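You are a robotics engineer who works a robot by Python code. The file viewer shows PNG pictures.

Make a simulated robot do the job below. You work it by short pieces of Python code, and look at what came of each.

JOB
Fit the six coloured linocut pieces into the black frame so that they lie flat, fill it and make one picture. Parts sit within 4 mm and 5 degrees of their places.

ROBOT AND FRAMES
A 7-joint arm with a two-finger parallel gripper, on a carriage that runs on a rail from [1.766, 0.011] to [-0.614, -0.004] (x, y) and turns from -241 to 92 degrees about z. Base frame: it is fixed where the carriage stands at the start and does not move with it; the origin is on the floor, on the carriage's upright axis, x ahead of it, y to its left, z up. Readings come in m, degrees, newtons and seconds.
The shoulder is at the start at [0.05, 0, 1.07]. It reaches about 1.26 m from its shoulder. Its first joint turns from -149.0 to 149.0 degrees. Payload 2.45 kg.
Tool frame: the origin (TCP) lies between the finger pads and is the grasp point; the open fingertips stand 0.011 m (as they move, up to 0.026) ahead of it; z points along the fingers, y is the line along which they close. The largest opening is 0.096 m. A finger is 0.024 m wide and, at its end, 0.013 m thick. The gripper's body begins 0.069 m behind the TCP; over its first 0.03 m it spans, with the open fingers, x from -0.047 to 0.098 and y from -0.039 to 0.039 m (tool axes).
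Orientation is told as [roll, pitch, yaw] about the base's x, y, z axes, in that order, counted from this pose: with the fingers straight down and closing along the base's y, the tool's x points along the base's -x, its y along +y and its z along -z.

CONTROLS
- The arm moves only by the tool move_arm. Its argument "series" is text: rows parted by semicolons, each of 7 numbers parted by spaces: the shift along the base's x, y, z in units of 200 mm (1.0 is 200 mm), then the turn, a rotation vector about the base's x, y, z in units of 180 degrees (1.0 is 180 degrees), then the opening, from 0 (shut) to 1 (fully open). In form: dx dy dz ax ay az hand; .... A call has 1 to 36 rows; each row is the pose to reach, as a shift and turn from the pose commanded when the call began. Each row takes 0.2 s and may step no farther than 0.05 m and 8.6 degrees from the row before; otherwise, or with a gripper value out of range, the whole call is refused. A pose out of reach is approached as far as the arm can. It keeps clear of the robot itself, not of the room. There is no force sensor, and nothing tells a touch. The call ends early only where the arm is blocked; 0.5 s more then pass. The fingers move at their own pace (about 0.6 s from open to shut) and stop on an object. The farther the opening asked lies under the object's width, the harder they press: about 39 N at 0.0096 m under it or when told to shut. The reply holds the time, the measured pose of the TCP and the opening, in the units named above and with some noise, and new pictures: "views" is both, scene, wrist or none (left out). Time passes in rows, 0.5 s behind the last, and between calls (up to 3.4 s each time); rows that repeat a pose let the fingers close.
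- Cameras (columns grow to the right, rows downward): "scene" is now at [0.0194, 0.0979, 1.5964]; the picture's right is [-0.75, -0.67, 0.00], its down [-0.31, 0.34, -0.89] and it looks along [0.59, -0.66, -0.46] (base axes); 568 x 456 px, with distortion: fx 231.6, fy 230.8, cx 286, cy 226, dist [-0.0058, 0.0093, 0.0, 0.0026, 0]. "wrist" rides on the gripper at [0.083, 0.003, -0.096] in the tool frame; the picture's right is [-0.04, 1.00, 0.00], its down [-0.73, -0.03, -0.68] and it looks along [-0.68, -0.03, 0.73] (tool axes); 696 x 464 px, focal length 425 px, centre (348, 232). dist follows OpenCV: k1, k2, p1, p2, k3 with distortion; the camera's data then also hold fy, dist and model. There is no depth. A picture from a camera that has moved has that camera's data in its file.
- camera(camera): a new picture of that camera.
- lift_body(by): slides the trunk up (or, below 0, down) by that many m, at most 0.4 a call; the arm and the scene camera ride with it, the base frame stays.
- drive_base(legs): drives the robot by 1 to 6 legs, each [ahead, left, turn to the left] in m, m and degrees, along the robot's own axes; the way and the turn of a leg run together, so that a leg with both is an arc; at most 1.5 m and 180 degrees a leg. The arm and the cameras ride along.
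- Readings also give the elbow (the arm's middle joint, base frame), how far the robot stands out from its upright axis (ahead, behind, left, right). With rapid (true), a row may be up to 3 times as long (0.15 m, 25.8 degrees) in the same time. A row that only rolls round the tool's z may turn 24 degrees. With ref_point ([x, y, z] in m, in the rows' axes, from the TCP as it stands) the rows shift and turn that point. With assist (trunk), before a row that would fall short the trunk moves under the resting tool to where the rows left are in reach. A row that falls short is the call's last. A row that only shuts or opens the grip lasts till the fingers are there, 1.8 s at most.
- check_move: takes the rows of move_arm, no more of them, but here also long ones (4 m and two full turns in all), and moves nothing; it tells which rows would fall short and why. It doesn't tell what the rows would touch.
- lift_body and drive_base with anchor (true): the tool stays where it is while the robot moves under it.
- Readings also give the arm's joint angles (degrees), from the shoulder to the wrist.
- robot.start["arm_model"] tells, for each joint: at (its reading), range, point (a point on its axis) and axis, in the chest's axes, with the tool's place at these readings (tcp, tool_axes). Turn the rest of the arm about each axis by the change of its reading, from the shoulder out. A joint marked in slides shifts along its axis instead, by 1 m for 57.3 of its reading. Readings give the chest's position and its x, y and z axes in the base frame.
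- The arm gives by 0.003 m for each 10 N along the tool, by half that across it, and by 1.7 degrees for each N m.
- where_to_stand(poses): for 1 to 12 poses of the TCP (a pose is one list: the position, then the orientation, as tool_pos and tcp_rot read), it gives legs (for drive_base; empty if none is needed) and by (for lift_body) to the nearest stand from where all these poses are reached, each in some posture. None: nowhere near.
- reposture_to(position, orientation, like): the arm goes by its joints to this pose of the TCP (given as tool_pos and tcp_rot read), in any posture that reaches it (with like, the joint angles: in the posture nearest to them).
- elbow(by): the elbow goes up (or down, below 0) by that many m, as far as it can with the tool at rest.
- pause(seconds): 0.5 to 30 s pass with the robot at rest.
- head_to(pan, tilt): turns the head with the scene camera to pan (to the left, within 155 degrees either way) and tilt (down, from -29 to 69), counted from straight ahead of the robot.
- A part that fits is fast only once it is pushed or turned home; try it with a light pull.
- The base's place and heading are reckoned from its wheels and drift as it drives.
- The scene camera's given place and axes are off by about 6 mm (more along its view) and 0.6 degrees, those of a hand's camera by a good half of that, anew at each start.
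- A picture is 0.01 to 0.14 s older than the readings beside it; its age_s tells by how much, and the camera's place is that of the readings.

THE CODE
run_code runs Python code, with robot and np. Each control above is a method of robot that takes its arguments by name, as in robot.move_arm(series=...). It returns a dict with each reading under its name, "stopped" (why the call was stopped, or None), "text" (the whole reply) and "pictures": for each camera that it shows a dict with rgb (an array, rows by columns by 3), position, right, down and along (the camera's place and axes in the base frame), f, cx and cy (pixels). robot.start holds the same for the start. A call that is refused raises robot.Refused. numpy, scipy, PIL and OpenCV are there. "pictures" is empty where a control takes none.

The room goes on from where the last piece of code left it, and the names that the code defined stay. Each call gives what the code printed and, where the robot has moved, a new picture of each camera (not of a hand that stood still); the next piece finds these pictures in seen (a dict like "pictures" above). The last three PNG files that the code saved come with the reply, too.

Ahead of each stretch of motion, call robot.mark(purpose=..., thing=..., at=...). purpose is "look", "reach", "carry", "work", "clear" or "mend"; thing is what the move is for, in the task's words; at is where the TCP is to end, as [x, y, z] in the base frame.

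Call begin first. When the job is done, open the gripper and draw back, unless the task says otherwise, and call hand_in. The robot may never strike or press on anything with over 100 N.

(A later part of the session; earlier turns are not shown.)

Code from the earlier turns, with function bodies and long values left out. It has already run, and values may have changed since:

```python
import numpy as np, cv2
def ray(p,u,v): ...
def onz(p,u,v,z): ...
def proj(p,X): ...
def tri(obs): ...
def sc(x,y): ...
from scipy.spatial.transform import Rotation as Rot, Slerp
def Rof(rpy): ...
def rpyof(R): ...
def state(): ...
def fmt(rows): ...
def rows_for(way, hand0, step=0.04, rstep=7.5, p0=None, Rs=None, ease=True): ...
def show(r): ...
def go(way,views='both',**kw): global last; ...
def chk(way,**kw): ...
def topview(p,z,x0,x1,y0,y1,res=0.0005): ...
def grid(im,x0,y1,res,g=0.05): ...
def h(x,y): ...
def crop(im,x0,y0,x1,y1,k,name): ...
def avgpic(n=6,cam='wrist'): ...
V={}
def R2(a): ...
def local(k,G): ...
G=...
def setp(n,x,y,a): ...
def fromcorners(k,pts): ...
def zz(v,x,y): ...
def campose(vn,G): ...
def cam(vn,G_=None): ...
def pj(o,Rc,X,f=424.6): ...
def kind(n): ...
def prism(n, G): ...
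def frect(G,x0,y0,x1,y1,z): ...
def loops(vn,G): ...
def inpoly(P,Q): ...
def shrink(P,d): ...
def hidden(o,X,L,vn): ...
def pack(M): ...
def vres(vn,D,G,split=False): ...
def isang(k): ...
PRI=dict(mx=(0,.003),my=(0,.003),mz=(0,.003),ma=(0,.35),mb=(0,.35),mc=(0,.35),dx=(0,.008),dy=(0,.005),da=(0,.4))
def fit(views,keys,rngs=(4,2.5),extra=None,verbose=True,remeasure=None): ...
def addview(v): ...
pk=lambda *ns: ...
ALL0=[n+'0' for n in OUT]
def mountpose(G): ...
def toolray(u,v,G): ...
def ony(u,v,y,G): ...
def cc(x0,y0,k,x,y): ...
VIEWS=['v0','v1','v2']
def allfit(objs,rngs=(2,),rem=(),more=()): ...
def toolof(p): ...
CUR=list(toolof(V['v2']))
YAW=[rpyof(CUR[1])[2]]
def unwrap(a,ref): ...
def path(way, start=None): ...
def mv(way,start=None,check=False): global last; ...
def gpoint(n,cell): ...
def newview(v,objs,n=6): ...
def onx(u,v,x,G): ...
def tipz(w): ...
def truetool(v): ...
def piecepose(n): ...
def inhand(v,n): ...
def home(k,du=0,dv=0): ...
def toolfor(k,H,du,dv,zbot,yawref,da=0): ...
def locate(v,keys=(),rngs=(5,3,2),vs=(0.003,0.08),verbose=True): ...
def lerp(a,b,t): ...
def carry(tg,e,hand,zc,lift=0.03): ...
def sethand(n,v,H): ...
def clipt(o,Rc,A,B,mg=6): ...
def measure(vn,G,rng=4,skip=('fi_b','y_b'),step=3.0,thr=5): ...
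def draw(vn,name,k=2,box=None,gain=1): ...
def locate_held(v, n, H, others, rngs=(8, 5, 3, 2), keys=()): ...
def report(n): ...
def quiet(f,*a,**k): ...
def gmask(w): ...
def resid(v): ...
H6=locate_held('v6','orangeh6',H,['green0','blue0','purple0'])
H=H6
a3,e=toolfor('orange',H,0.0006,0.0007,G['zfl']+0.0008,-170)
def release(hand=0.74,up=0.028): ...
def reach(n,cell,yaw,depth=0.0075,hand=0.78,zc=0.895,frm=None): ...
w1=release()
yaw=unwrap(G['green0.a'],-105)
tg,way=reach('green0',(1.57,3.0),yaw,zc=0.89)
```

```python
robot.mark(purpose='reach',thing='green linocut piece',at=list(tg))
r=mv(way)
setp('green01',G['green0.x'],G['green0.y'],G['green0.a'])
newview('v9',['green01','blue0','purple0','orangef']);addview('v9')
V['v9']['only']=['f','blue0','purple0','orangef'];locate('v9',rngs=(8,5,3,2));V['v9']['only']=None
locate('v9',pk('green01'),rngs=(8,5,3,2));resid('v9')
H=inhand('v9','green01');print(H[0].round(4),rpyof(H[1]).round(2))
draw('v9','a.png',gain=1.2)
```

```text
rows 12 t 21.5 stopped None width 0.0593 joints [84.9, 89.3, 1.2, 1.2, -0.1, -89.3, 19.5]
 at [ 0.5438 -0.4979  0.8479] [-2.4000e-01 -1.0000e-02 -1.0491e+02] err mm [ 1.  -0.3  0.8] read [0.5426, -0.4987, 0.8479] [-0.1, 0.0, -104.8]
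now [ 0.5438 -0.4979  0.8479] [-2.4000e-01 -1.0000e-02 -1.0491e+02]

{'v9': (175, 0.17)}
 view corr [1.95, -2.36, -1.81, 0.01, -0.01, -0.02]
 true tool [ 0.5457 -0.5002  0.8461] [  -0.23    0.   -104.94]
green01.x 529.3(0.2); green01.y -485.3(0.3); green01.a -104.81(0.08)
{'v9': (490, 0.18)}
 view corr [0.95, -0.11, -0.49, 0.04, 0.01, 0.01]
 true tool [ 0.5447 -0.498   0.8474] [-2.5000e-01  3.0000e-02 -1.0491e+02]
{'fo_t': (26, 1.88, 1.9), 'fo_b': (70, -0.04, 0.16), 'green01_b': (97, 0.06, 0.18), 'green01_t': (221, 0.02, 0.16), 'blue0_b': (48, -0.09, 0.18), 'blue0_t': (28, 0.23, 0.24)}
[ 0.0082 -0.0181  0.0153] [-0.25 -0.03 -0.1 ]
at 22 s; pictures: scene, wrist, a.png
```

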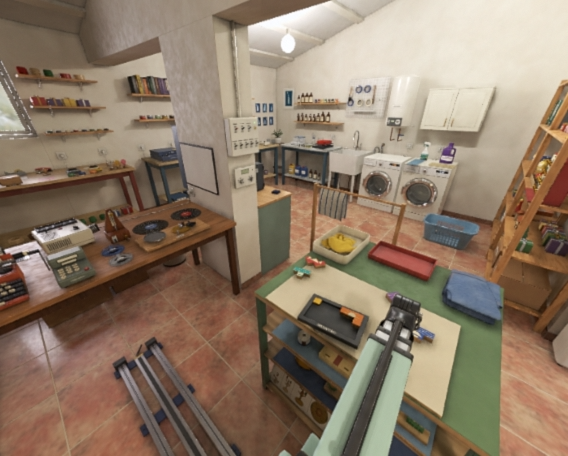

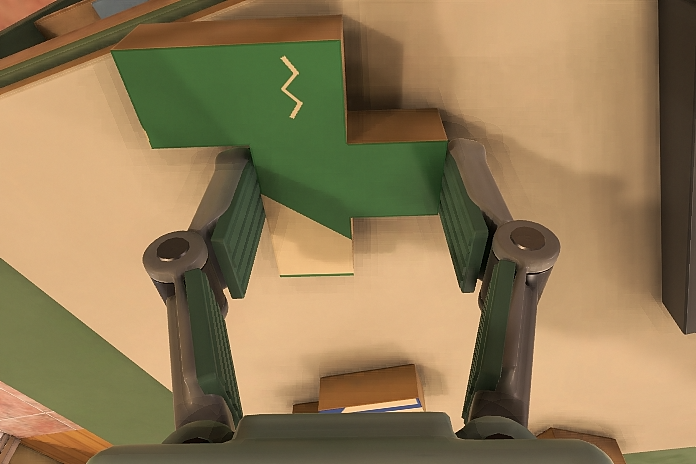

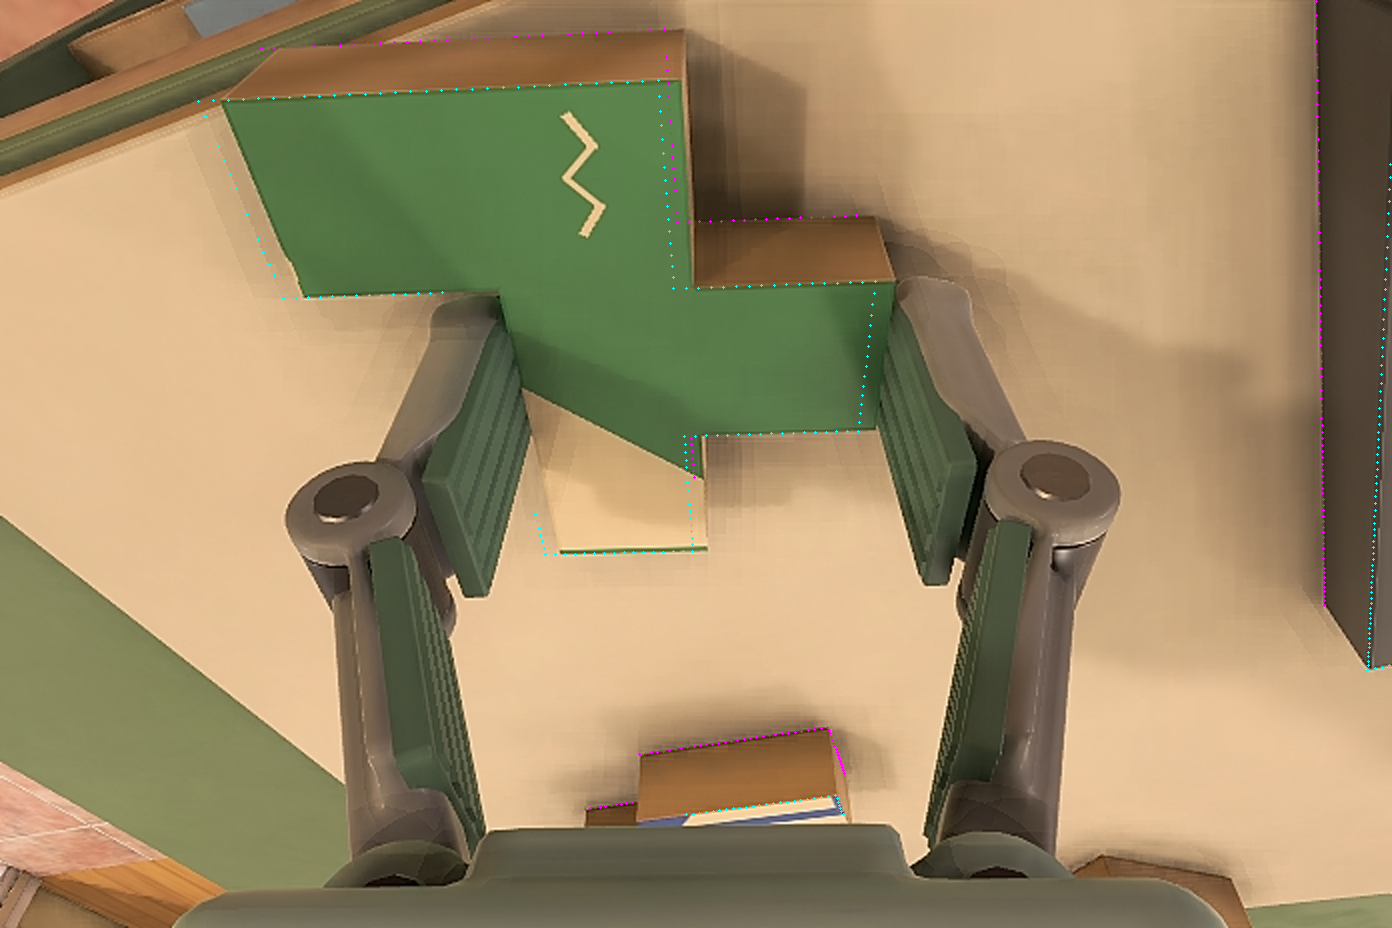

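```python
def gripped(v,n,cell,others):
    for c in 'xyzabc': G[v+':'+c]=0.
    p,R=truetool(v);yv=R[:2,1]/np.linalg.norm(R[:2,1]);G[n+'.a']=unwrap(G[n+'.a'],0)
    d=(p[:2]-gpoint(n,cell))@yv;G[n+'.x']+=d*yv[0];G[n+'.y']+=d*yv[1]
    V[v]['only']=[n];locate(v,pk(n),rngs=(8,5,3),vs=(0.0007,0.07),verbose=False)
    V[v]['only']=None;locate(v,pk(n),rngs=(4,3,2),vs=(0.001,0.07));resid(v)
    H=inhand(v,n);print('in hand',(H[0]*1e3).round(1),rpyof(H[1]).round(2),'grip depth %.1f'%((0.0225-H[0][2])*1e3));return H
H=gripped('v9','green01',(1.57,3.0),[])
draw('v9','a.png',gain=1.2)
```

```text
view corr [0.1, 0.19, -0.53, 0.01, -0.02, 0.0]
 true tool [ 0.5439 -0.4977  0.8474] [-2.2000e-01  1.0000e-02 -1.0491e+02]
green01.x 532.0(0.1); green01.y -486.0(0.3); green01.a -104.80(0.06)
{'v9': (586, 0.17)}
 view corr [0.9, -0.05, -0.54, 0.02, -0.01, 0.01]
 true tool [ 0.5447 -0.4979  0.8473] [-2.3000e-01  2.0000e-02 -1.0491e+02]
{'fo_t': (25, 1.9, 1.93), 'fo_b': (70, -0.03, 0.16), 'green01_b': (136, 0.09, 0.16), 'green01_t': (279, 0.01, 0.17), 'blue0_b': (48, -0.1, 0.17), 'blue0_t': (28, 0.2, 0.24)}
in hand [  8.3 -15.2  15.2] [-0.23 -0.02 -0.11] grip depth 7.3
at 22 s; pictures: a.png
```

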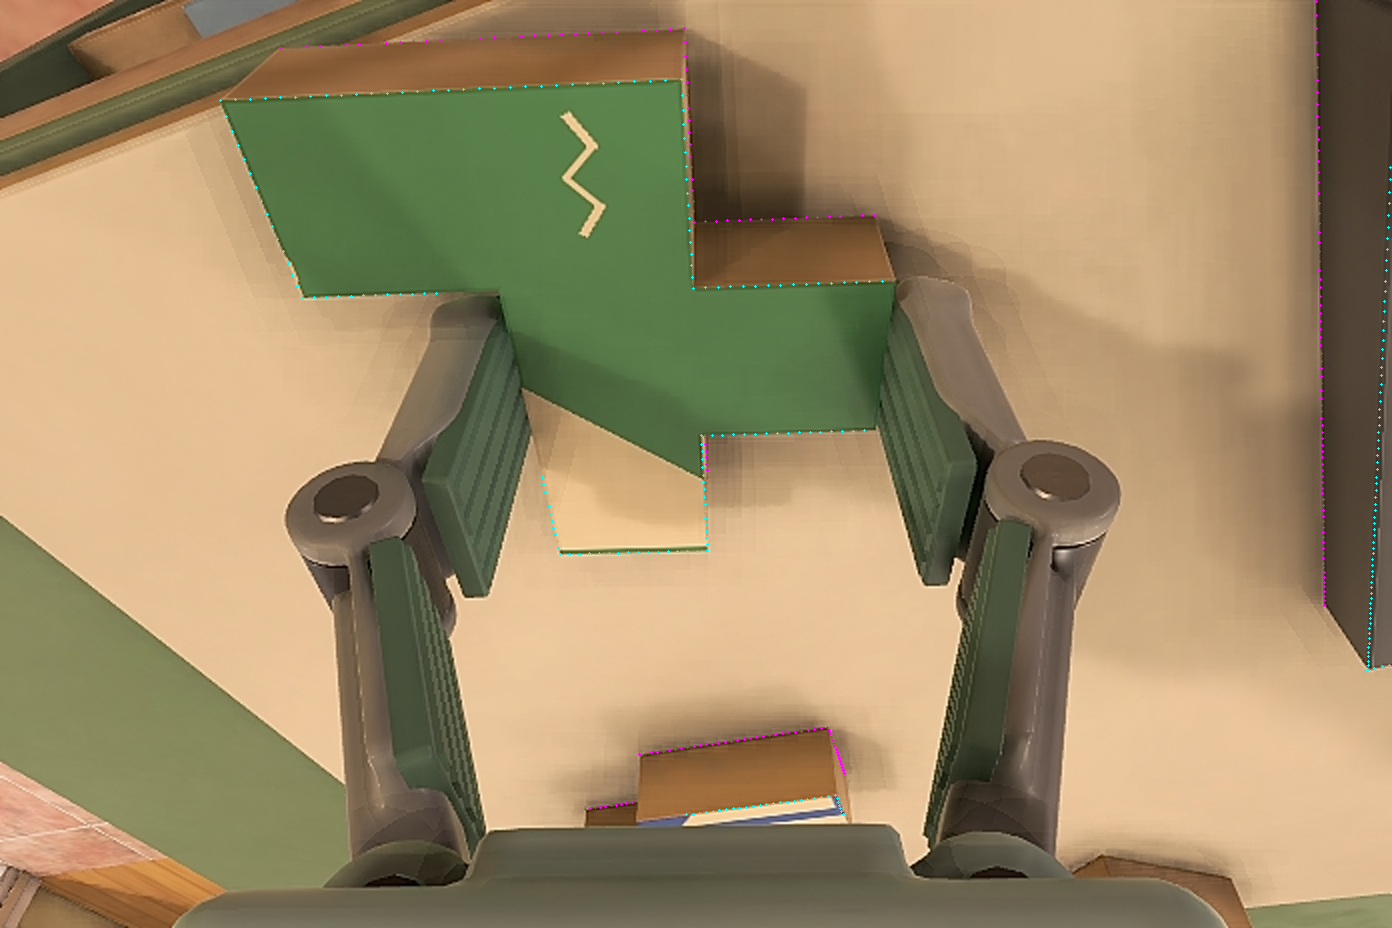

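```python
tg,e=toolfor('green',H,0.0015,-0.0015,G['zf']+0.004,-170);print(tg,e)
way=carry(tg,e,0.54,CUR[0][2]+0.047)
robot.mark(purpose='carry',thing='green linocut piece',at=list(toolfor('green',H,0,0,G['zfl'],-170)[0]))
r=mv(way)
newview('v10',['greenh10','orangef','blue0','purple0']);addview('v10')
H2=locate_held('v10','greenh10',H,['orangef'],rngs=(10,8,5,3,2));resid('v10')
draw('v10','a.png',gain=1.4)
```

```text
[ 0.83549507 -0.54728576  0.87020342] [-2.32463072e-01  1.52222427e-02 -1.70559789e+02]
rows 13 t 24.7 stopped None width 0.0593 joints [58.5, 91.5, 5.2, 5.2, -0.2, -91.5, 111.6]
 at [ 0.8338 -0.5472  0.8706] [-5.000e-02 -2.500e-01 -1.706e+02] err mm [-1.7  0.1  0.4] read [0.8335, -0.5479, 0.8702] [0.0, -0.3, -170.5]
now [ 0.8338 -0.5472  0.8706] [-5.000e-02 -2.500e-01 -1.706e+02]

{'v10': (426, 0.2)}
 view corr [-0.82, 0.11, -0.74, 0.01, -0.09, 0.03]
 true tool [ 0.8331 -0.5471  0.8697] [-5.0000e-02 -1.7000e-01 -1.7057e+02]
 slip mm [ 0.06  0.04 -0.2 ] [-0.01  0.04 -0.03]
 greenh10: du 3.80 dv -2.01 da 0.02  bottom over floor 14.4 tilt 0.20 -0.14
{'fo_t': (116, 0.13, 0.2), 'fi_t': (70, 0.12, 0.17), 'y_t': (82, 0.21, 0.22), 'orangef_b': (27, 0.91, 0.94), 'orangef_t': (131, 0.16, 0.18)}
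at 25 s; pictures: scene, wrist, a.png
```

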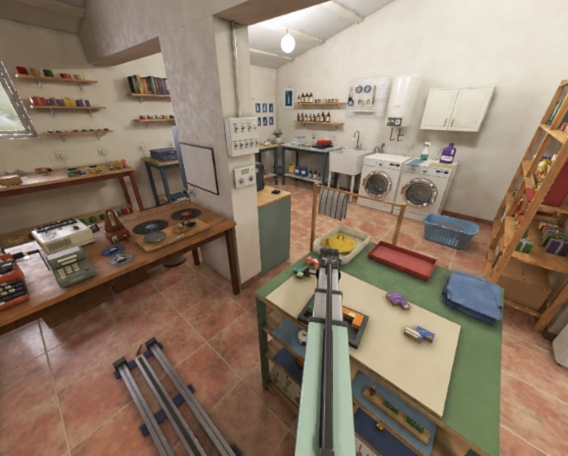

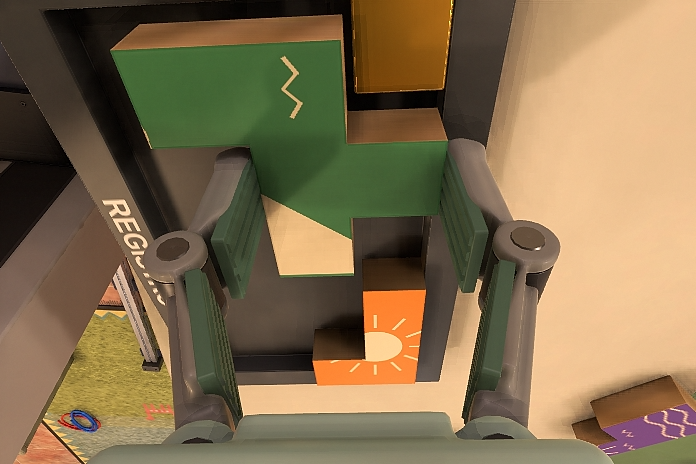

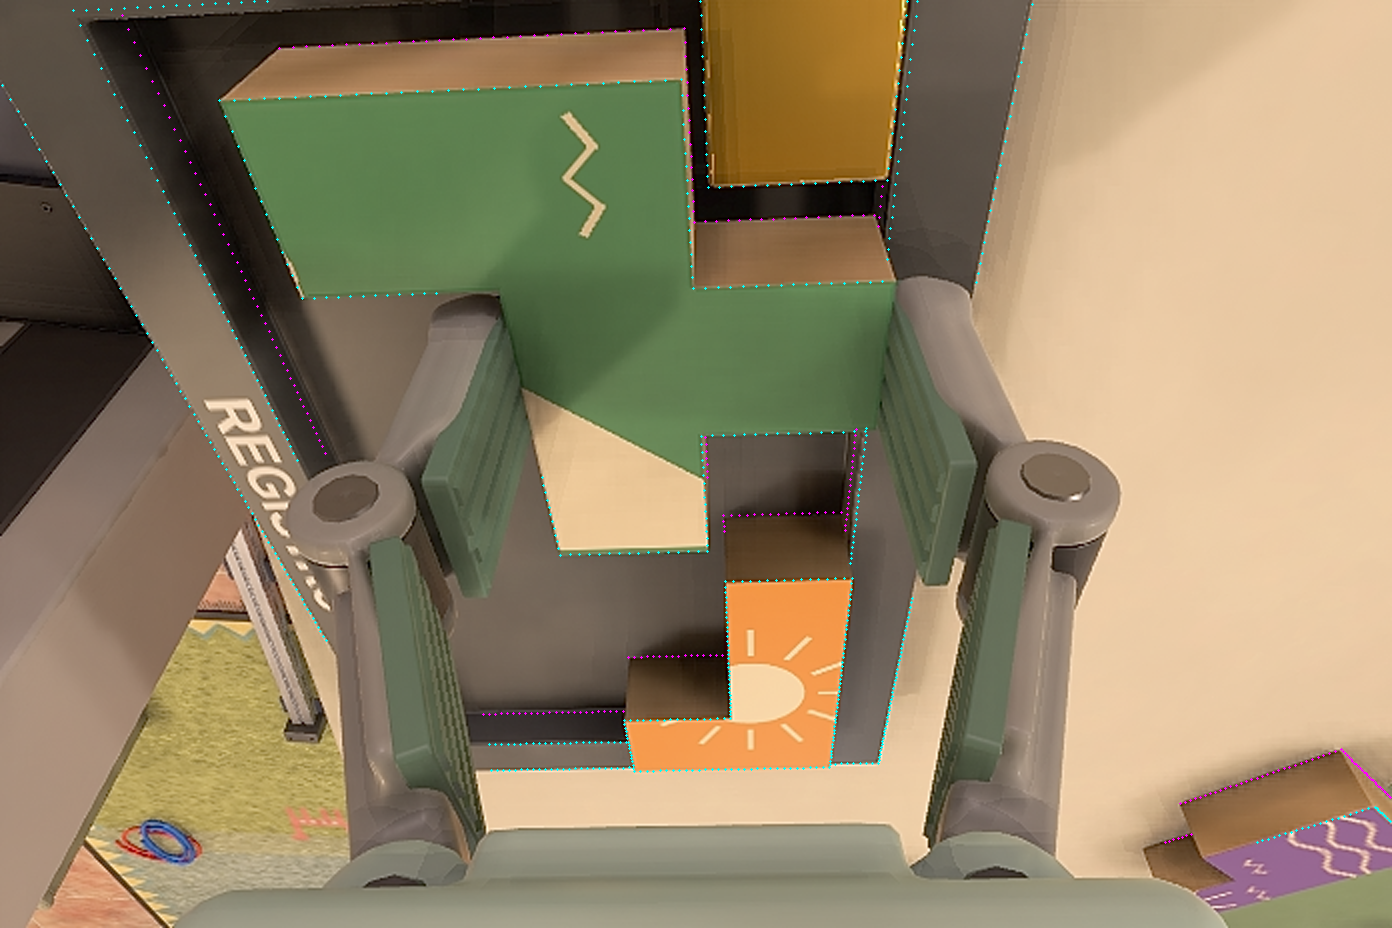

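```python
draw('v10','a.png',gain=2,k=9,box=(20,0,160,90))
draw('v10','b.png',gain=1.8,k=8,box=(335,0,500,125))
draw('v10','c.png',gain=1.6,k=6,box=(225,200,465,400))
```

```text
at 25 s; pictures: a.png, b.png, c.png
```

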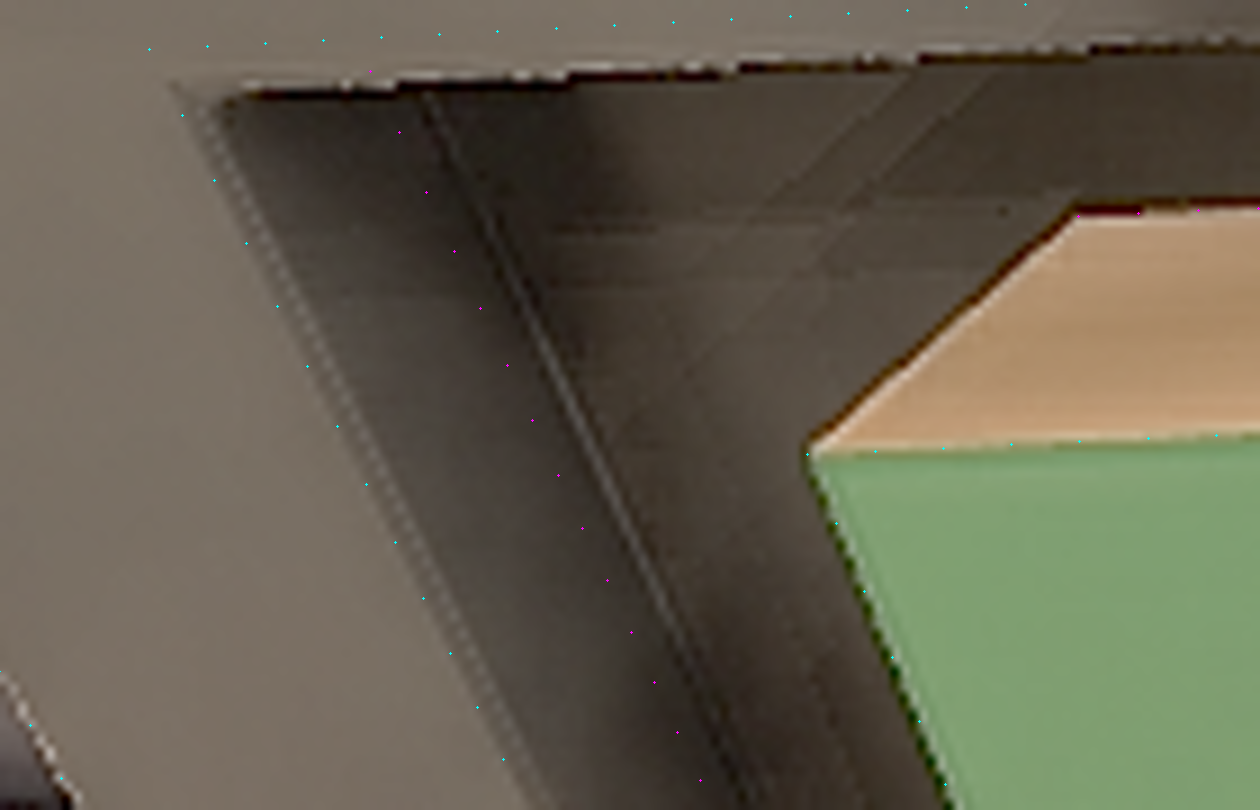

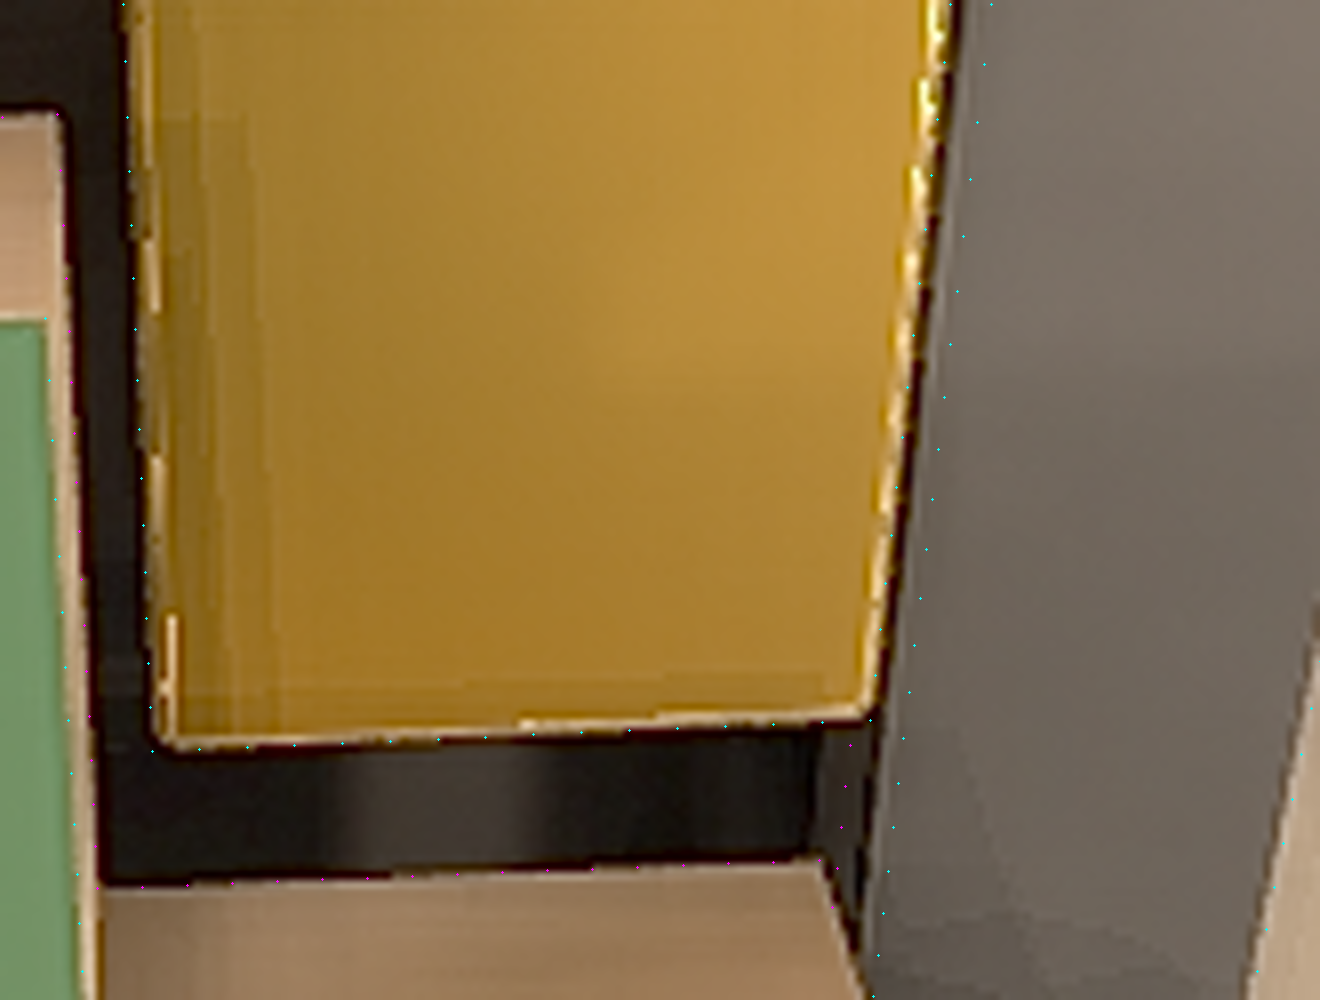

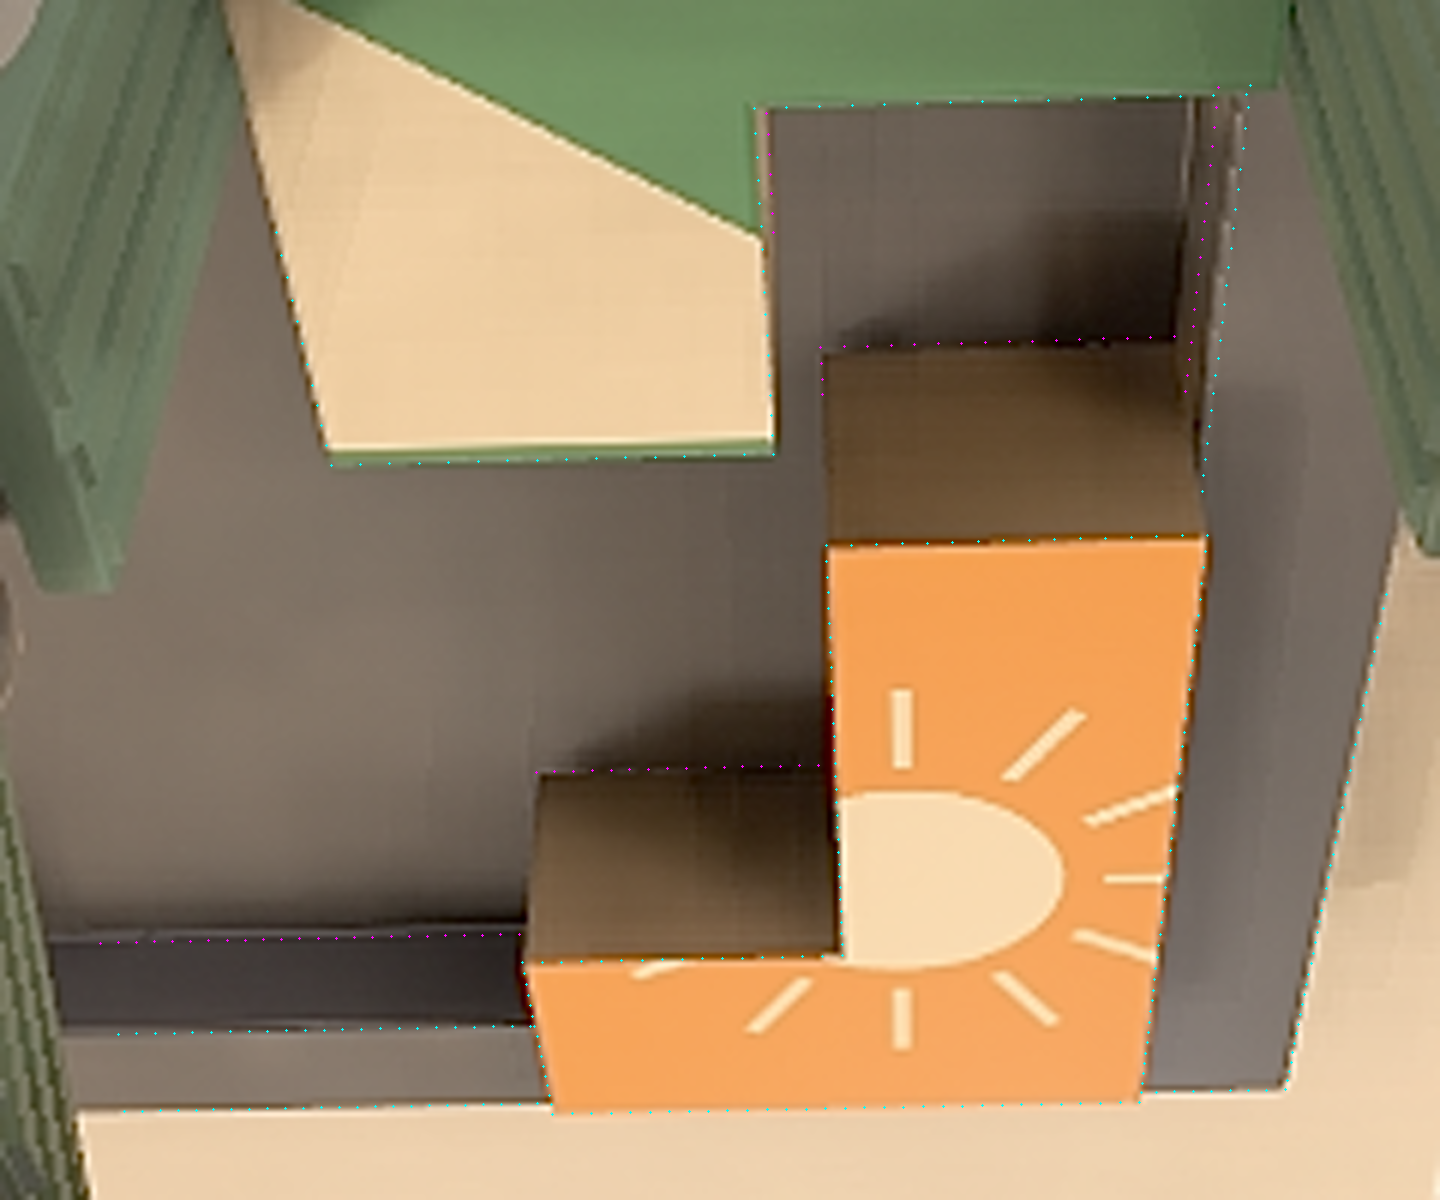

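```python
G.update(iw=0.2106,ih=0.121,w=0.018,s=0.0009)
def loops(vn,G):
    L={};o,_=campose(vn,G)
    a,b,w,s=G['iw']/2,G['ih']/2,G['w'],G['s']
    L['fo_t']=frect(G,-a-w+s,-b-w+s,a+w-s,b+w-s,G['zf']-s);L['fo_b']=frect(G,-a-w,-b-w,a+w,b+w,G['zt'])
    L['fi_t']=frect(G,-a-s,-b-s,a+s,b+s,G['zf']-s);L['fi_b']=frect(G,-a,-b,a,b,G['zfl'])
    Rf=R2(G['fa']);ns=[Rf@np.array(n) for n in [(0,-1),(1,0),(0,1),(-1,0)]]
    for nm,sg in(('fo',1),('fi',-1)):
        P=L[nm+'_t']
        for i in range(4):
            A,B=P[i],P[(i+1)%4];n=np.r_[ns[i]*sg,0];hx=(o-A)@n;hz=o[2]-A[2]
            if hx<0:   # this face is turned away: its bevel makes a silhouette
                off=(n*hz+np.array([0,0,-hx]))/np.hypot(hx,hz)*s;L['%ss%d'%(nm,i)]=np.array([A+off,B+off])
    c=G['c'];e=(c-G['ys'])/2
    L['y_t']=frect(G,-3.5*c+e,c+e,-2.5*c-e,2*c-e,G['zy']);L['y_b']=frect(G,-3.5*c+e,c+e,-2.5*c-e,2*c-e,G['zfl'])
    for n in V[vn]['objs']: L[n+'_b'],L[n+'_t']=prism(n,G)
    return L
SK=[(a+'s%d'%i,1) for a in('fo','fi') for i in range(4)]+['fo_t','fi_t']
for v in V: V[v]['skip']=list(SK)
_nv=newview
def newview(v,objs,n=6):
    _nv(v,objs,n);V[v]['skip']=list(SK);addview(v)
_vres=vres
def vres(vn,D,G,split=False):
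    o,Rc=campose(vn,G);L=loops(vn,G);out={}
    for ln,a in D.items():
        if ln not in L: out[ln]=np.zeros(len(a));continue
        P=L[ln];i=a[:,0].astype(int);X=P[i]+(P[(i+1)%len(P)]-P[i])*a[:,1:2]
        out[ln]=((pj(o,Rc,X)-a[:,2:4])*a[:,4:6]).sum(1)
    return out if split else (np.concatenate(list(out.values())) if out else np.zeros(0))
V['v10']['only']=['f','y','orangef','purple0']
VIEWS+=['v9','v10']
PRI['s']=(0.0009,0.0002)
allfit(ALL0+['orange01','orangef','green01'],rngs=(4,2.5,2),rem=VIEWS,more=['zfl','s'])
for v in VIEWS: print(v,[round(float(G[v+':'+c]*(1e3 if c in 'xyz' else 1)),2) for c in 'xyzabc']);resid(v)
report('orangef')
H=inhand('v9','green01')
H2=locate_held('v10','greenh10',H,['orangef'],rngs=(3,2))
draw('v10','a.png',gain=2,k=9,box=(20,0,160,90))
draw('v5','b.png',gain=1.6,k=8,box=(90,120,250,250))
```

```text
c 30.1(0.0); g 0.4(0.0); zt 811.7(0.8); th 21.0(0.1); fx 775.2(0.3); fy -528.4(0.3); fa 189.61(0.11); iw 210.2(0.4); ih 120.2(0.3); w 17.9(0.1); zf 831.0(0.8); ys 29.6(0.1); zy 830.5(0.8); mx 0.2(0.3); my -0.8(0.5); mz -0.3(0.6); ma -0.07(0.03); mb -0.38(0.08); mc 0.02(0.08); dx 0.1(0.9); dy -1.2(1.0); da 0.09(0.06); blue0.x 492.4(0.5); blue0.y -676.8(0.7); blue0.a -0.73(0.21); teal0.x 1046.6(0.5); teal0.y -671.1(0.6); teal0.a 17.06(0.20); purple0.x 612.6(0.5); purple0.y -802.9(0.5); purple0.a 53.04(0.25); orange0.x 902.5(0.4); orange0.y -736.5(0.4); orange0.a -4.27(0.15); green0.x 530.2(0.6); green0.y -486.3(0.6); green0.a -104.82(0.15); red0.x 1048.4(0.6); red0.y -787.7(0.6); red0.a 52.74(0.16); orange01.x 902.2(0.4); orange01.y -736.5(0.4); orange01.a -4.25(0.18); orangef.x 714.3(0.3); orangef.y -577.2(0.3); orangef.a -170.24(0.14); green01.x 531.9(0.5); green01.y -486.1(0.6); green01.a -104.73(0.13); zfl 819.8(0.8); s 0.9(0.2)
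{'v0': (432, 0.1), 'v1': (684, 0.16), 'v2': (510, 0.13), 'v3': (474, 0.13), 'v4': (431, 0.15), 'v5': (308, 0.13), 'v6': (292, 0.13), 'v7': (293, 0.13), 'v8': (623, 0.13), 'v9': (562, 0.15), 'v10': (449, 0.16)}
v0 [0.02, 0.36, -0.34, 0.04, -0.0, -0.03]
{'fo_b': (119, 0.0, 0.1), 'fos2': (66, -0.03, 0.06), 'fos3': (38, 0.01, 0.08), 'fis0': (58, -0.11, 0.14), 'fis1': (41, 0.01, 0.06), 'y_t': (26, -0.08, 0.18), 'teal0_b': (19, 0.01, 0.04), 'teal0_t': (45, -0.04, 0.13), 'purple0_b': (15, -0.14, 0.24), 'purple0_t': (5, 0.27, 0.33)}
v1 [-0.02, -0.38, 0.65, 0.01, -0.05, 0.02]
{'fo_b': (56, -0.12, 0.14), 'fos3': (26, 0.13, 0.13), 'fis1': (17, 0.05, 0.18), 'fis2': (30, -0.54, 0.55), 'y_t': (18, 0.06, 0.12), 'blue0_b': (42, 0.46, 0.52), 'blue0_t': (97, -0.05, 0.19), 'teal0_b': (10, -0.16, 0.16), 'teal0_t': (21, -0.07, 0.12), 'purple0_b': (36, 0.03, 0.15), 'purple0_t': (74, 0.0, 0.12), 'orange0_b': (19, -0.16, 0.24), 'orange0_t': (41, -0.02, 0.13), 'green0_b': (51, 0.0, 0.14), 'green0_t': (102, 0.01, 0.09), 'red0_b': (13, -0.16, 0.18), 'red0_t': (31, 0.07, 0.3)}
v2 [-0.37, -0.11, -0.46, -0.04, 0.03, 0.0]
{'fo_b': (22, -0.1, 0.17), 'fos3': (59, 0.0, 0.07), 'fis2': (17, 0.3, 0.3), 'y_t': (49, -0.1, 0.15), 'teal0_b': (31, 0.06, 0.28), 'teal0_t': (73, -0.06, 0.14), 'orange0_b': (21, 0.18, 0.18), 'orange0_t': (112, -0.01, 0.14), 'red0_b': (37, -0.01, 0.2), 'red0_t': (89, -0.08, 0.11)}
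v3 [0.04, -0.55, -0.17, -0.01, -0.02, -0.03]
{'orange0_b': (25, 0.12, 0.27), 'orange0_t': (193, -0.06, 0.14), 'red0_b': (46, 0.1, 0.17), 'red0_t': (159, 0.01, 0.09), 'teal0_b': (9, -0.12, 0.12), 'teal0_t': (42, 0.0, 0.16)}
v4 [0.39, 0.67, 0.54, -0.01, -0.03, 0.04]
{'orange01_b': (29, 0.19, 0.23), 'orange01_t': (170, -0.04, 0.16), 'red0_b': (39, 0.06, 0.24), 'red0_t': (109, -0.02, 0.1), 'teal0_b': (15, 0.02, 0.23), 'teal0_t': (69, -0.0, 0.13)}
v5 [-0.18, -0.03, 0.46, 0.02, 0.03, -0.04]
{'fos0': (67, -0.04, 0.07), 'fos1': (9, 0.03, 0.17), 'fos2': (38, 0.01, 0.08), 'green0_b': (24, -0.13, 0.33), 'green0_t': (74, 0.05, 0.16), 'blue0_b': (27, 0.13, 0.16), 'blue0_t': (19, -0.05, 0.13), 'purple0_b': (24, 0.02, 0.12), 'purple0_t': (26, 0.17, 0.21)}
v6 [0.14, 0.66, 0.65, 0.1, -0.03, 0.05]
{'fos0': (50, 0.02, 0.09), 'fos1': (40, 0.02, 0.14), 'fos2': (41, 0.01, 0.09), 'green0_b': (25, -0.09, 0.69), 'green0_t': (80, 0.06, 0.15), 'blue0_b': (23, 0.0, 0.21), 'blue0_t': (7, 1.26, 1.26), 'purple0_b': (13, 0.04, 0.13), 'purple0_t': (13, 0.07, 0.14)}
v7 [-0.09, 0.67, -0.19, 0.02, -0.02, -0.04]
{'fos0': (47, -0.01, 0.05), 'fos1': (41, -0.03, 0.14), 'fos2': (38, 0.04, 0.08), 'green0_b': (24, -0.21, 0.54), 'green0_t': (81, 0.01, 0.16), 'blue0_b': (25, 0.04, 0.17), 'blue0_t': (8, 0.91, 0.91), 'purple0_b': (14, -0.07, 0.14), 'purple0_t': (15, 0.25, 0.26)}
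v8 [0.08, -1.13, 0.12, -0.06, -0.01, -0.03]
{'fos0': (70, -0.04, 0.07), 'fos1': (52, -0.08, 0.11), 'fos2': (40, -0.02, 0.08), 'orangef_b': (25, 0.16, 0.16), 'orangef_t': (189, 0.0, 0.17), 'green0_b': (15, -0.04, 0.13), 'green0_t': (76, 0.01, 0.09), 'blue0_b': (32, 0.03, 0.16), 'blue0_t': (55, -0.01, 0.1), 'purple0_b': (29, -0.04, 0.08), 'purple0_t': (40, 0.05, 0.38)}
v9 [0.54, 0.16, -0.21, 0.02, -0.03, 0.02]
{'fo_b': (70, 0.0, 0.15), 'green01_b': (136, 0.08, 0.15), 'green01_t': (280, -0.03, 0.14), 'blue0_b': (48, -0.11, 0.18), 'blue0_t': (28, 0.21, 0.27)}
v10 [-0.12, 0.36, -0.66, -0.03, 0.0, 0.01]
{'fos0': (46, -0.05, 0.1), 'fos1': (28, 0.11, 0.14), 'fos2': (42, 0.08, 0.14), 'fis3': (26, 0.01, 0.12), 'y_t': (85, 0.07, 0.19), 'orangef_b': (28, 0.44, 0.53), 'orangef_t': (131, 0.02, 0.14), 'purple0_b': (42, -0.09, 0.14), 'purple0_t': (21, 0.42, 0.43)}
 orangef: du 0.63 dv 0.40 da 0.15  bottom over floor 0.0 

{'v10': (385, 0.16)}
 view corr [-0.13, 0.33, -0.69, -0.03, 0.01, 0.0]
 true tool [ 0.8336 -0.5469  0.8699] [-3.000e-02 -2.700e-01 -1.706e+02]
 slip mm [ 0.06  0.04 -0.18] [ 0.03  0.02 -0.01]
 greenh10: du 3.63 dv -1.99 da -0.03  bottom over floor 14.2 tilt 0.16 -0.27
at 25 s; pictures: a.png, b.png
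```

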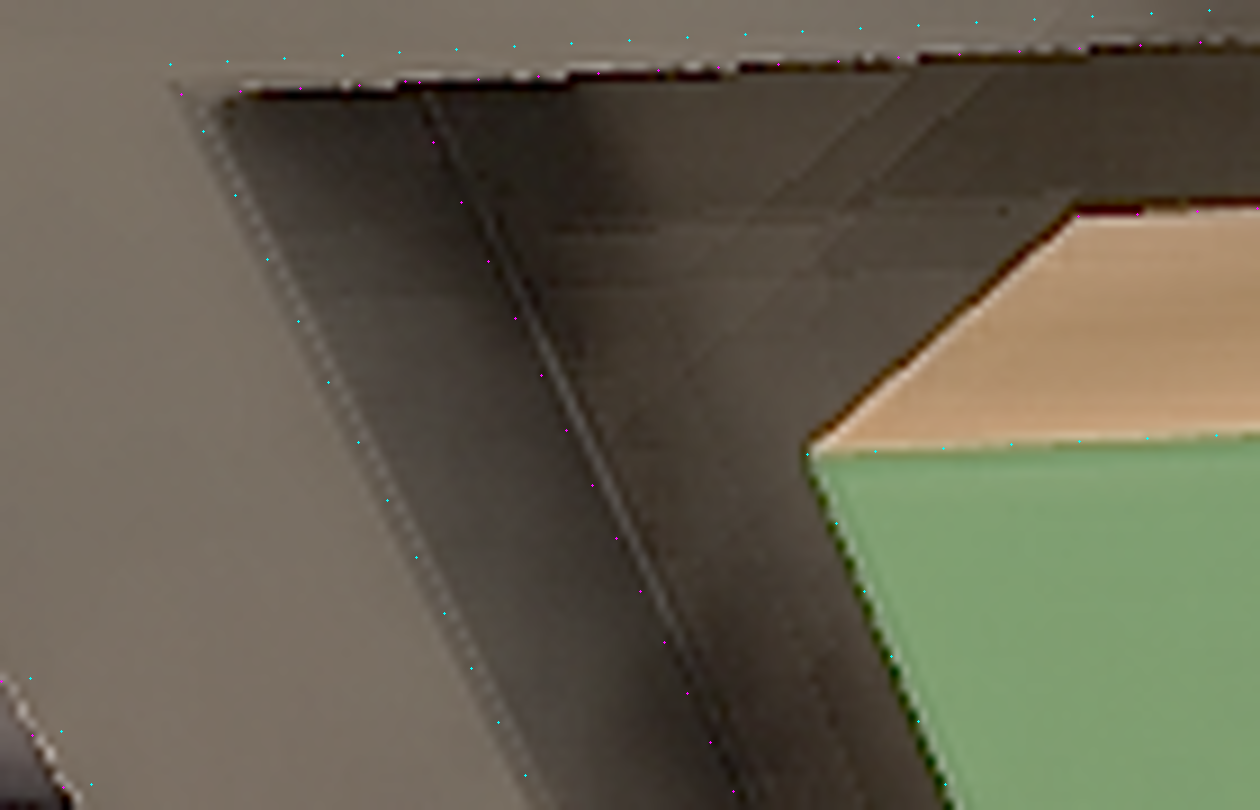

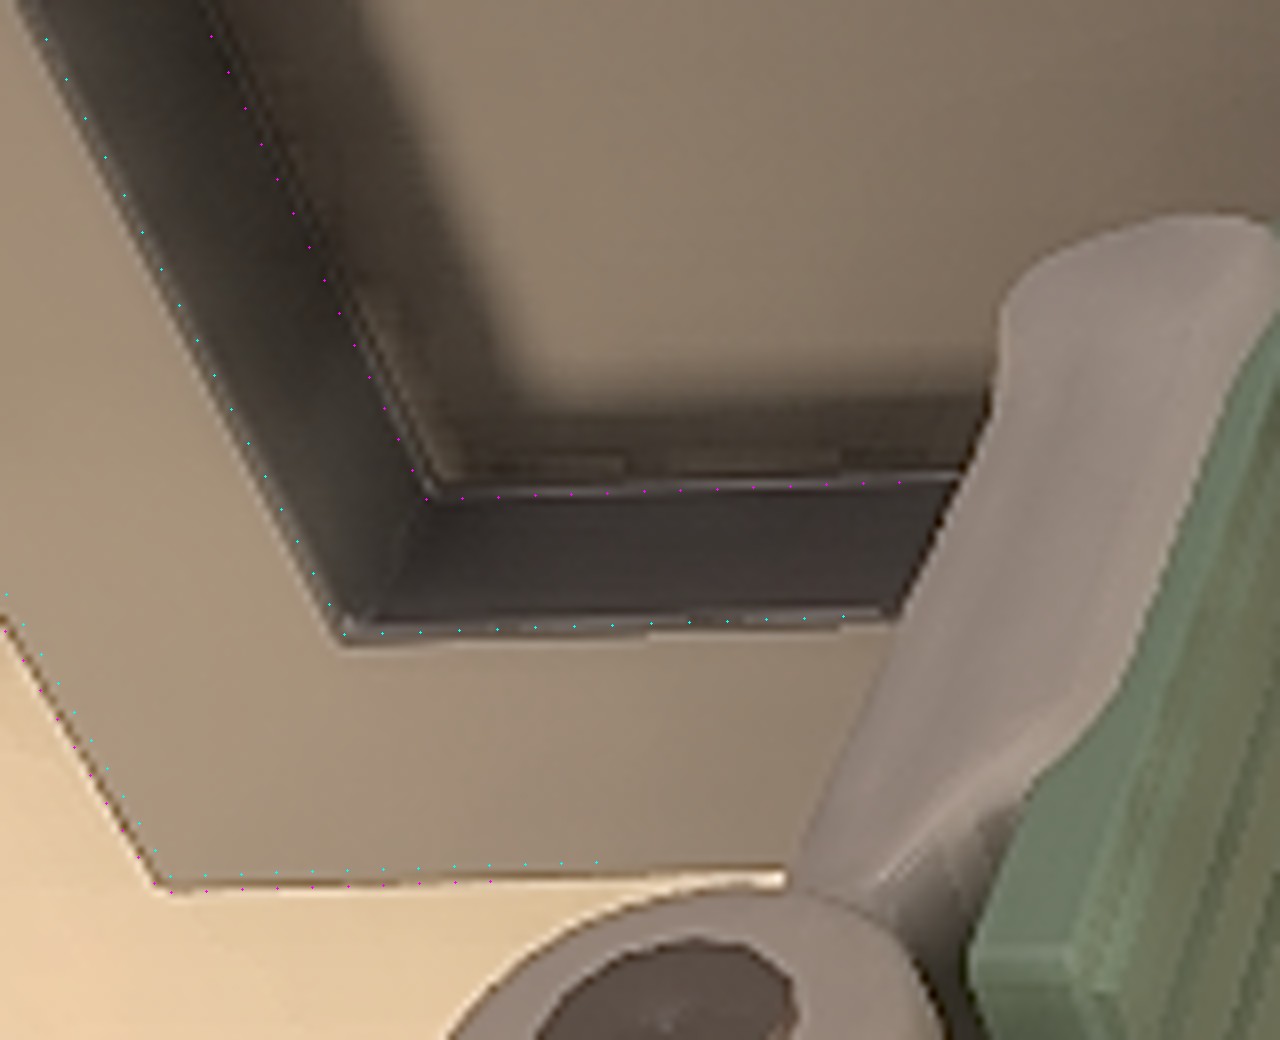

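```python
H=H2
a1,e=toolfor('green',H,0.0022,-0.0017,G['zf']+0.000,-170)
a2,e=toolfor('green',H,0.0022,-0.0017,G['zfl']+0.004,-170)
r=mv([(a1,e,0.54,0.005),(a2,e,0.54,0.004)])
newview('v11',['greenh11','orangef','blue0','purple0'])
H2=locate_held('v11','greenh11',H,['orangef'],rngs=(8,5,3,2));resid('v11')
print('err',((CUR[0]-a2)*1e3).round(2))
```

```text
rows 3 t 25.6 stopped None width 0.0593 joints [58.6, 90.6, 5.3, 5.2, 0.3, -90.7, 111.5]
 at [ 0.8355 -0.5471  0.8587] [  -0.33    0.2  -170.59] err mm [ 0.4 -0.1 -0.9] read [0.8338, -0.5486, 0.8589] [-0.2, 0.2, -170.5]
now [ 0.8355 -0.5471  0.8587] [  -0.33    0.2  -170.59]

{'v11': (490, 0.18)}
 view corr [0.2, -0.7, 1.01, -0.02, 0.02, -0.0]
 true tool [ 0.8356 -0.5478  0.8598] [  -0.31    0.18 -170.59]
 slip mm [ 0.19  0.24 -0.2 ] [0.1  0.55 0.14]
 greenh11: du 1.53 dv -0.56 da -0.17  bottom over floor 4.4 tilt -0.22 0.72
{'fos0': (50, -0.02, 0.08), 'fos1': (26, 0.08, 0.09), 'fos2': (45, 0.12, 0.12), 'fis3': (70, 0.07, 0.18), 'y_t': (134, -0.09, 0.3), 'orangef_b': (32, 0.67, 0.67), 'orangef_t': (133, 0.06, 0.15)}
err [ 0.58 -0.84  0.18]
at 26 s; pictures: scene, wrist
```

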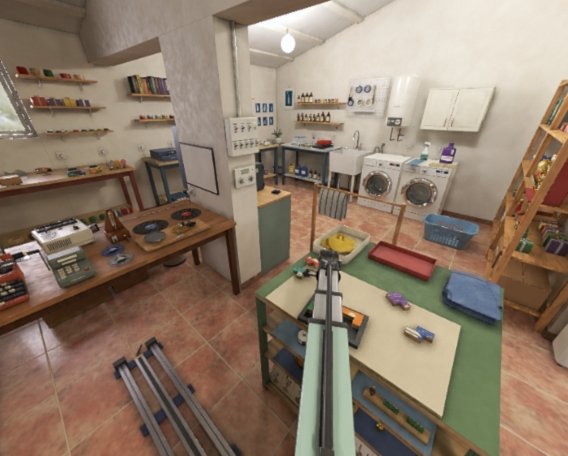

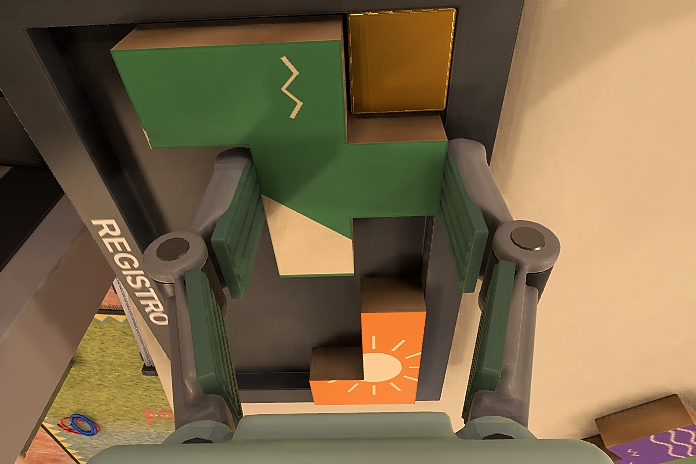

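```python
def held(v,n,H,others,rngs=(8,5,3,2),keys=()):
    V[v]['only']=['f','y']+list(others)
    for rg in rngs:
        sethand(n,v,H)
        if rg==rngs[-1]: locate(v,keys,rngs=(rg,))
        else: quiet(locate,v,keys,rngs=(rg,),verbose=False)
    sethand(n,v,H);V[v]['only']=[n+'_t'];D=pack(measure(v,G,4));V[v]['only']=['f','y']+list(others)
    x=vres(v,D,G);a=D[n+'_t'];print(' held top edges px',[round(float(np.median(x[a[:,0]==i])),2) for i in sorted(set(a[:,0]))])
    report(n)
def offs(n):
    k=kind(n);q,Q=piecepose(n);d=R2(G['fa']).T@(q[:2]-home(k));return np.array([d[0],d[1],q[2]-G['th']-G['zfl']]),unwrap(G[n+'.a']-G['fa'],0)
def fine(n,pts,hand=0.54,da=0.0,turn=True):
    # pts: (du,dv,height over the floor,step); the tilt stays as commanded
    o,a=offs(n);e=rpyof(CUR[1]);e[2]=YAW[0];dy=(da-a) if turn else 0.
    q,_=piecepose(n);arm=q[:2]-CUR[0][:2];comp=arm-R2(dy)@arm
    Rn=Rot.from_euler('z',dy,degrees=True).as_matrix()@CUR[1];E=rpyof(Rn);E[2]=unwrap(E[2],e[2])
    return [(CUR[0]+np.r_[R2(G['fa'])@(np.array(p[:2])-o[:2])+comp,p[2]-o[2]],E,hand,p[3]) for p in pts]
held('v10','greenh10',H,['orangef'],rngs=(3,2))
held('v11','greenh11',H,['orangef'],rngs=(3,2))
way=fine('greenh11',[(-0.0009,-0.0005,0.0008,0.0025)],turn=False)
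r=mv(way)
newview('v12',['greenh12','orangef','blue0','purple0'])
held('v12','greenh12',H,['orangef']);resid('v12')
print('err',((CUR[0]-way[-1][0])*1e3).round(2))
draw('v12','a.png',gain=1.4)
```

```text
{'v10': (385, 0.16)}
 view corr [-0.13, 0.32, -0.69, -0.03, 0.01, 0.0]
 true tool [ 0.8336 -0.5469  0.8699] [-3.000e-02 -2.700e-01 -1.706e+02]
 held top edges px [-0.04, 1.73, -0.08, 2.38, -0.37, -0.05, -0.05, -2.45, 0.03]
 greenh10: du 3.63 dv -1.98 da -0.03  bottom over floor 14.2 tilt 0.16 -0.27

{'v11': (490, 0.18)}
 view corr [0.2, -0.7, 1.01, -0.02, 0.02, -0.0]
 true tool [ 0.8356 -0.5478  0.8598] [  -0.31    0.18 -170.59]
 held top edges px [0.06, 1.65, -0.08, 2.38, -0.57, -0.04, -0.1, -2.49, 0.02]
 greenh11: du 1.72 dv -0.80 da -0.03  bottom over floor 4.2 tilt -0.12 0.17
rows 2 t 26.3 stopped None width 0.0593 joints [58.4, 90.3, 5.3, 5.3, 0.2, -90.4, 111.7]
 at [ 0.8368 -0.5476  0.856 ] [  -0.25    0.28 -170.49] err mm [-1.4  0.  -0.3] read [0.8367, -0.5473, 0.8562] [-0.2, 0.1, -170.5]
now [ 0.8368 -0.5476  0.856 ] [  -0.25    0.28 -170.49]

{'v12': (424, 0.24)}
 view corr [0.64, -0.41, 0.38, -0.02, 0.02, -0.05]
 true tool [ 0.8374 -0.548   0.8564] [  -0.24    0.26 -170.54]
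 held top edges px [0.04, 1.68, -0.08, 2.37, -0.44, -0.08, -0.14, -2.48, 0.05]
 greenh12: du -0.04 dv -0.32 da 0.02  bottom over floor 0.9 tilt -0.05 0.25
{'fos0': (50, 0.12, 0.21), 'fos2': (47, 0.15, 0.15), 'fis3': (68, 0.07, 0.27), 'y_t': (129, -0.08, 0.4), 'orangef_b': (33, 0.49, 0.49), 'orangef_t': (97, 0.08, 0.17)}
err [-0.83 -0.31  0.08]
at 26 s; pictures: scene, wrist, a.png
```

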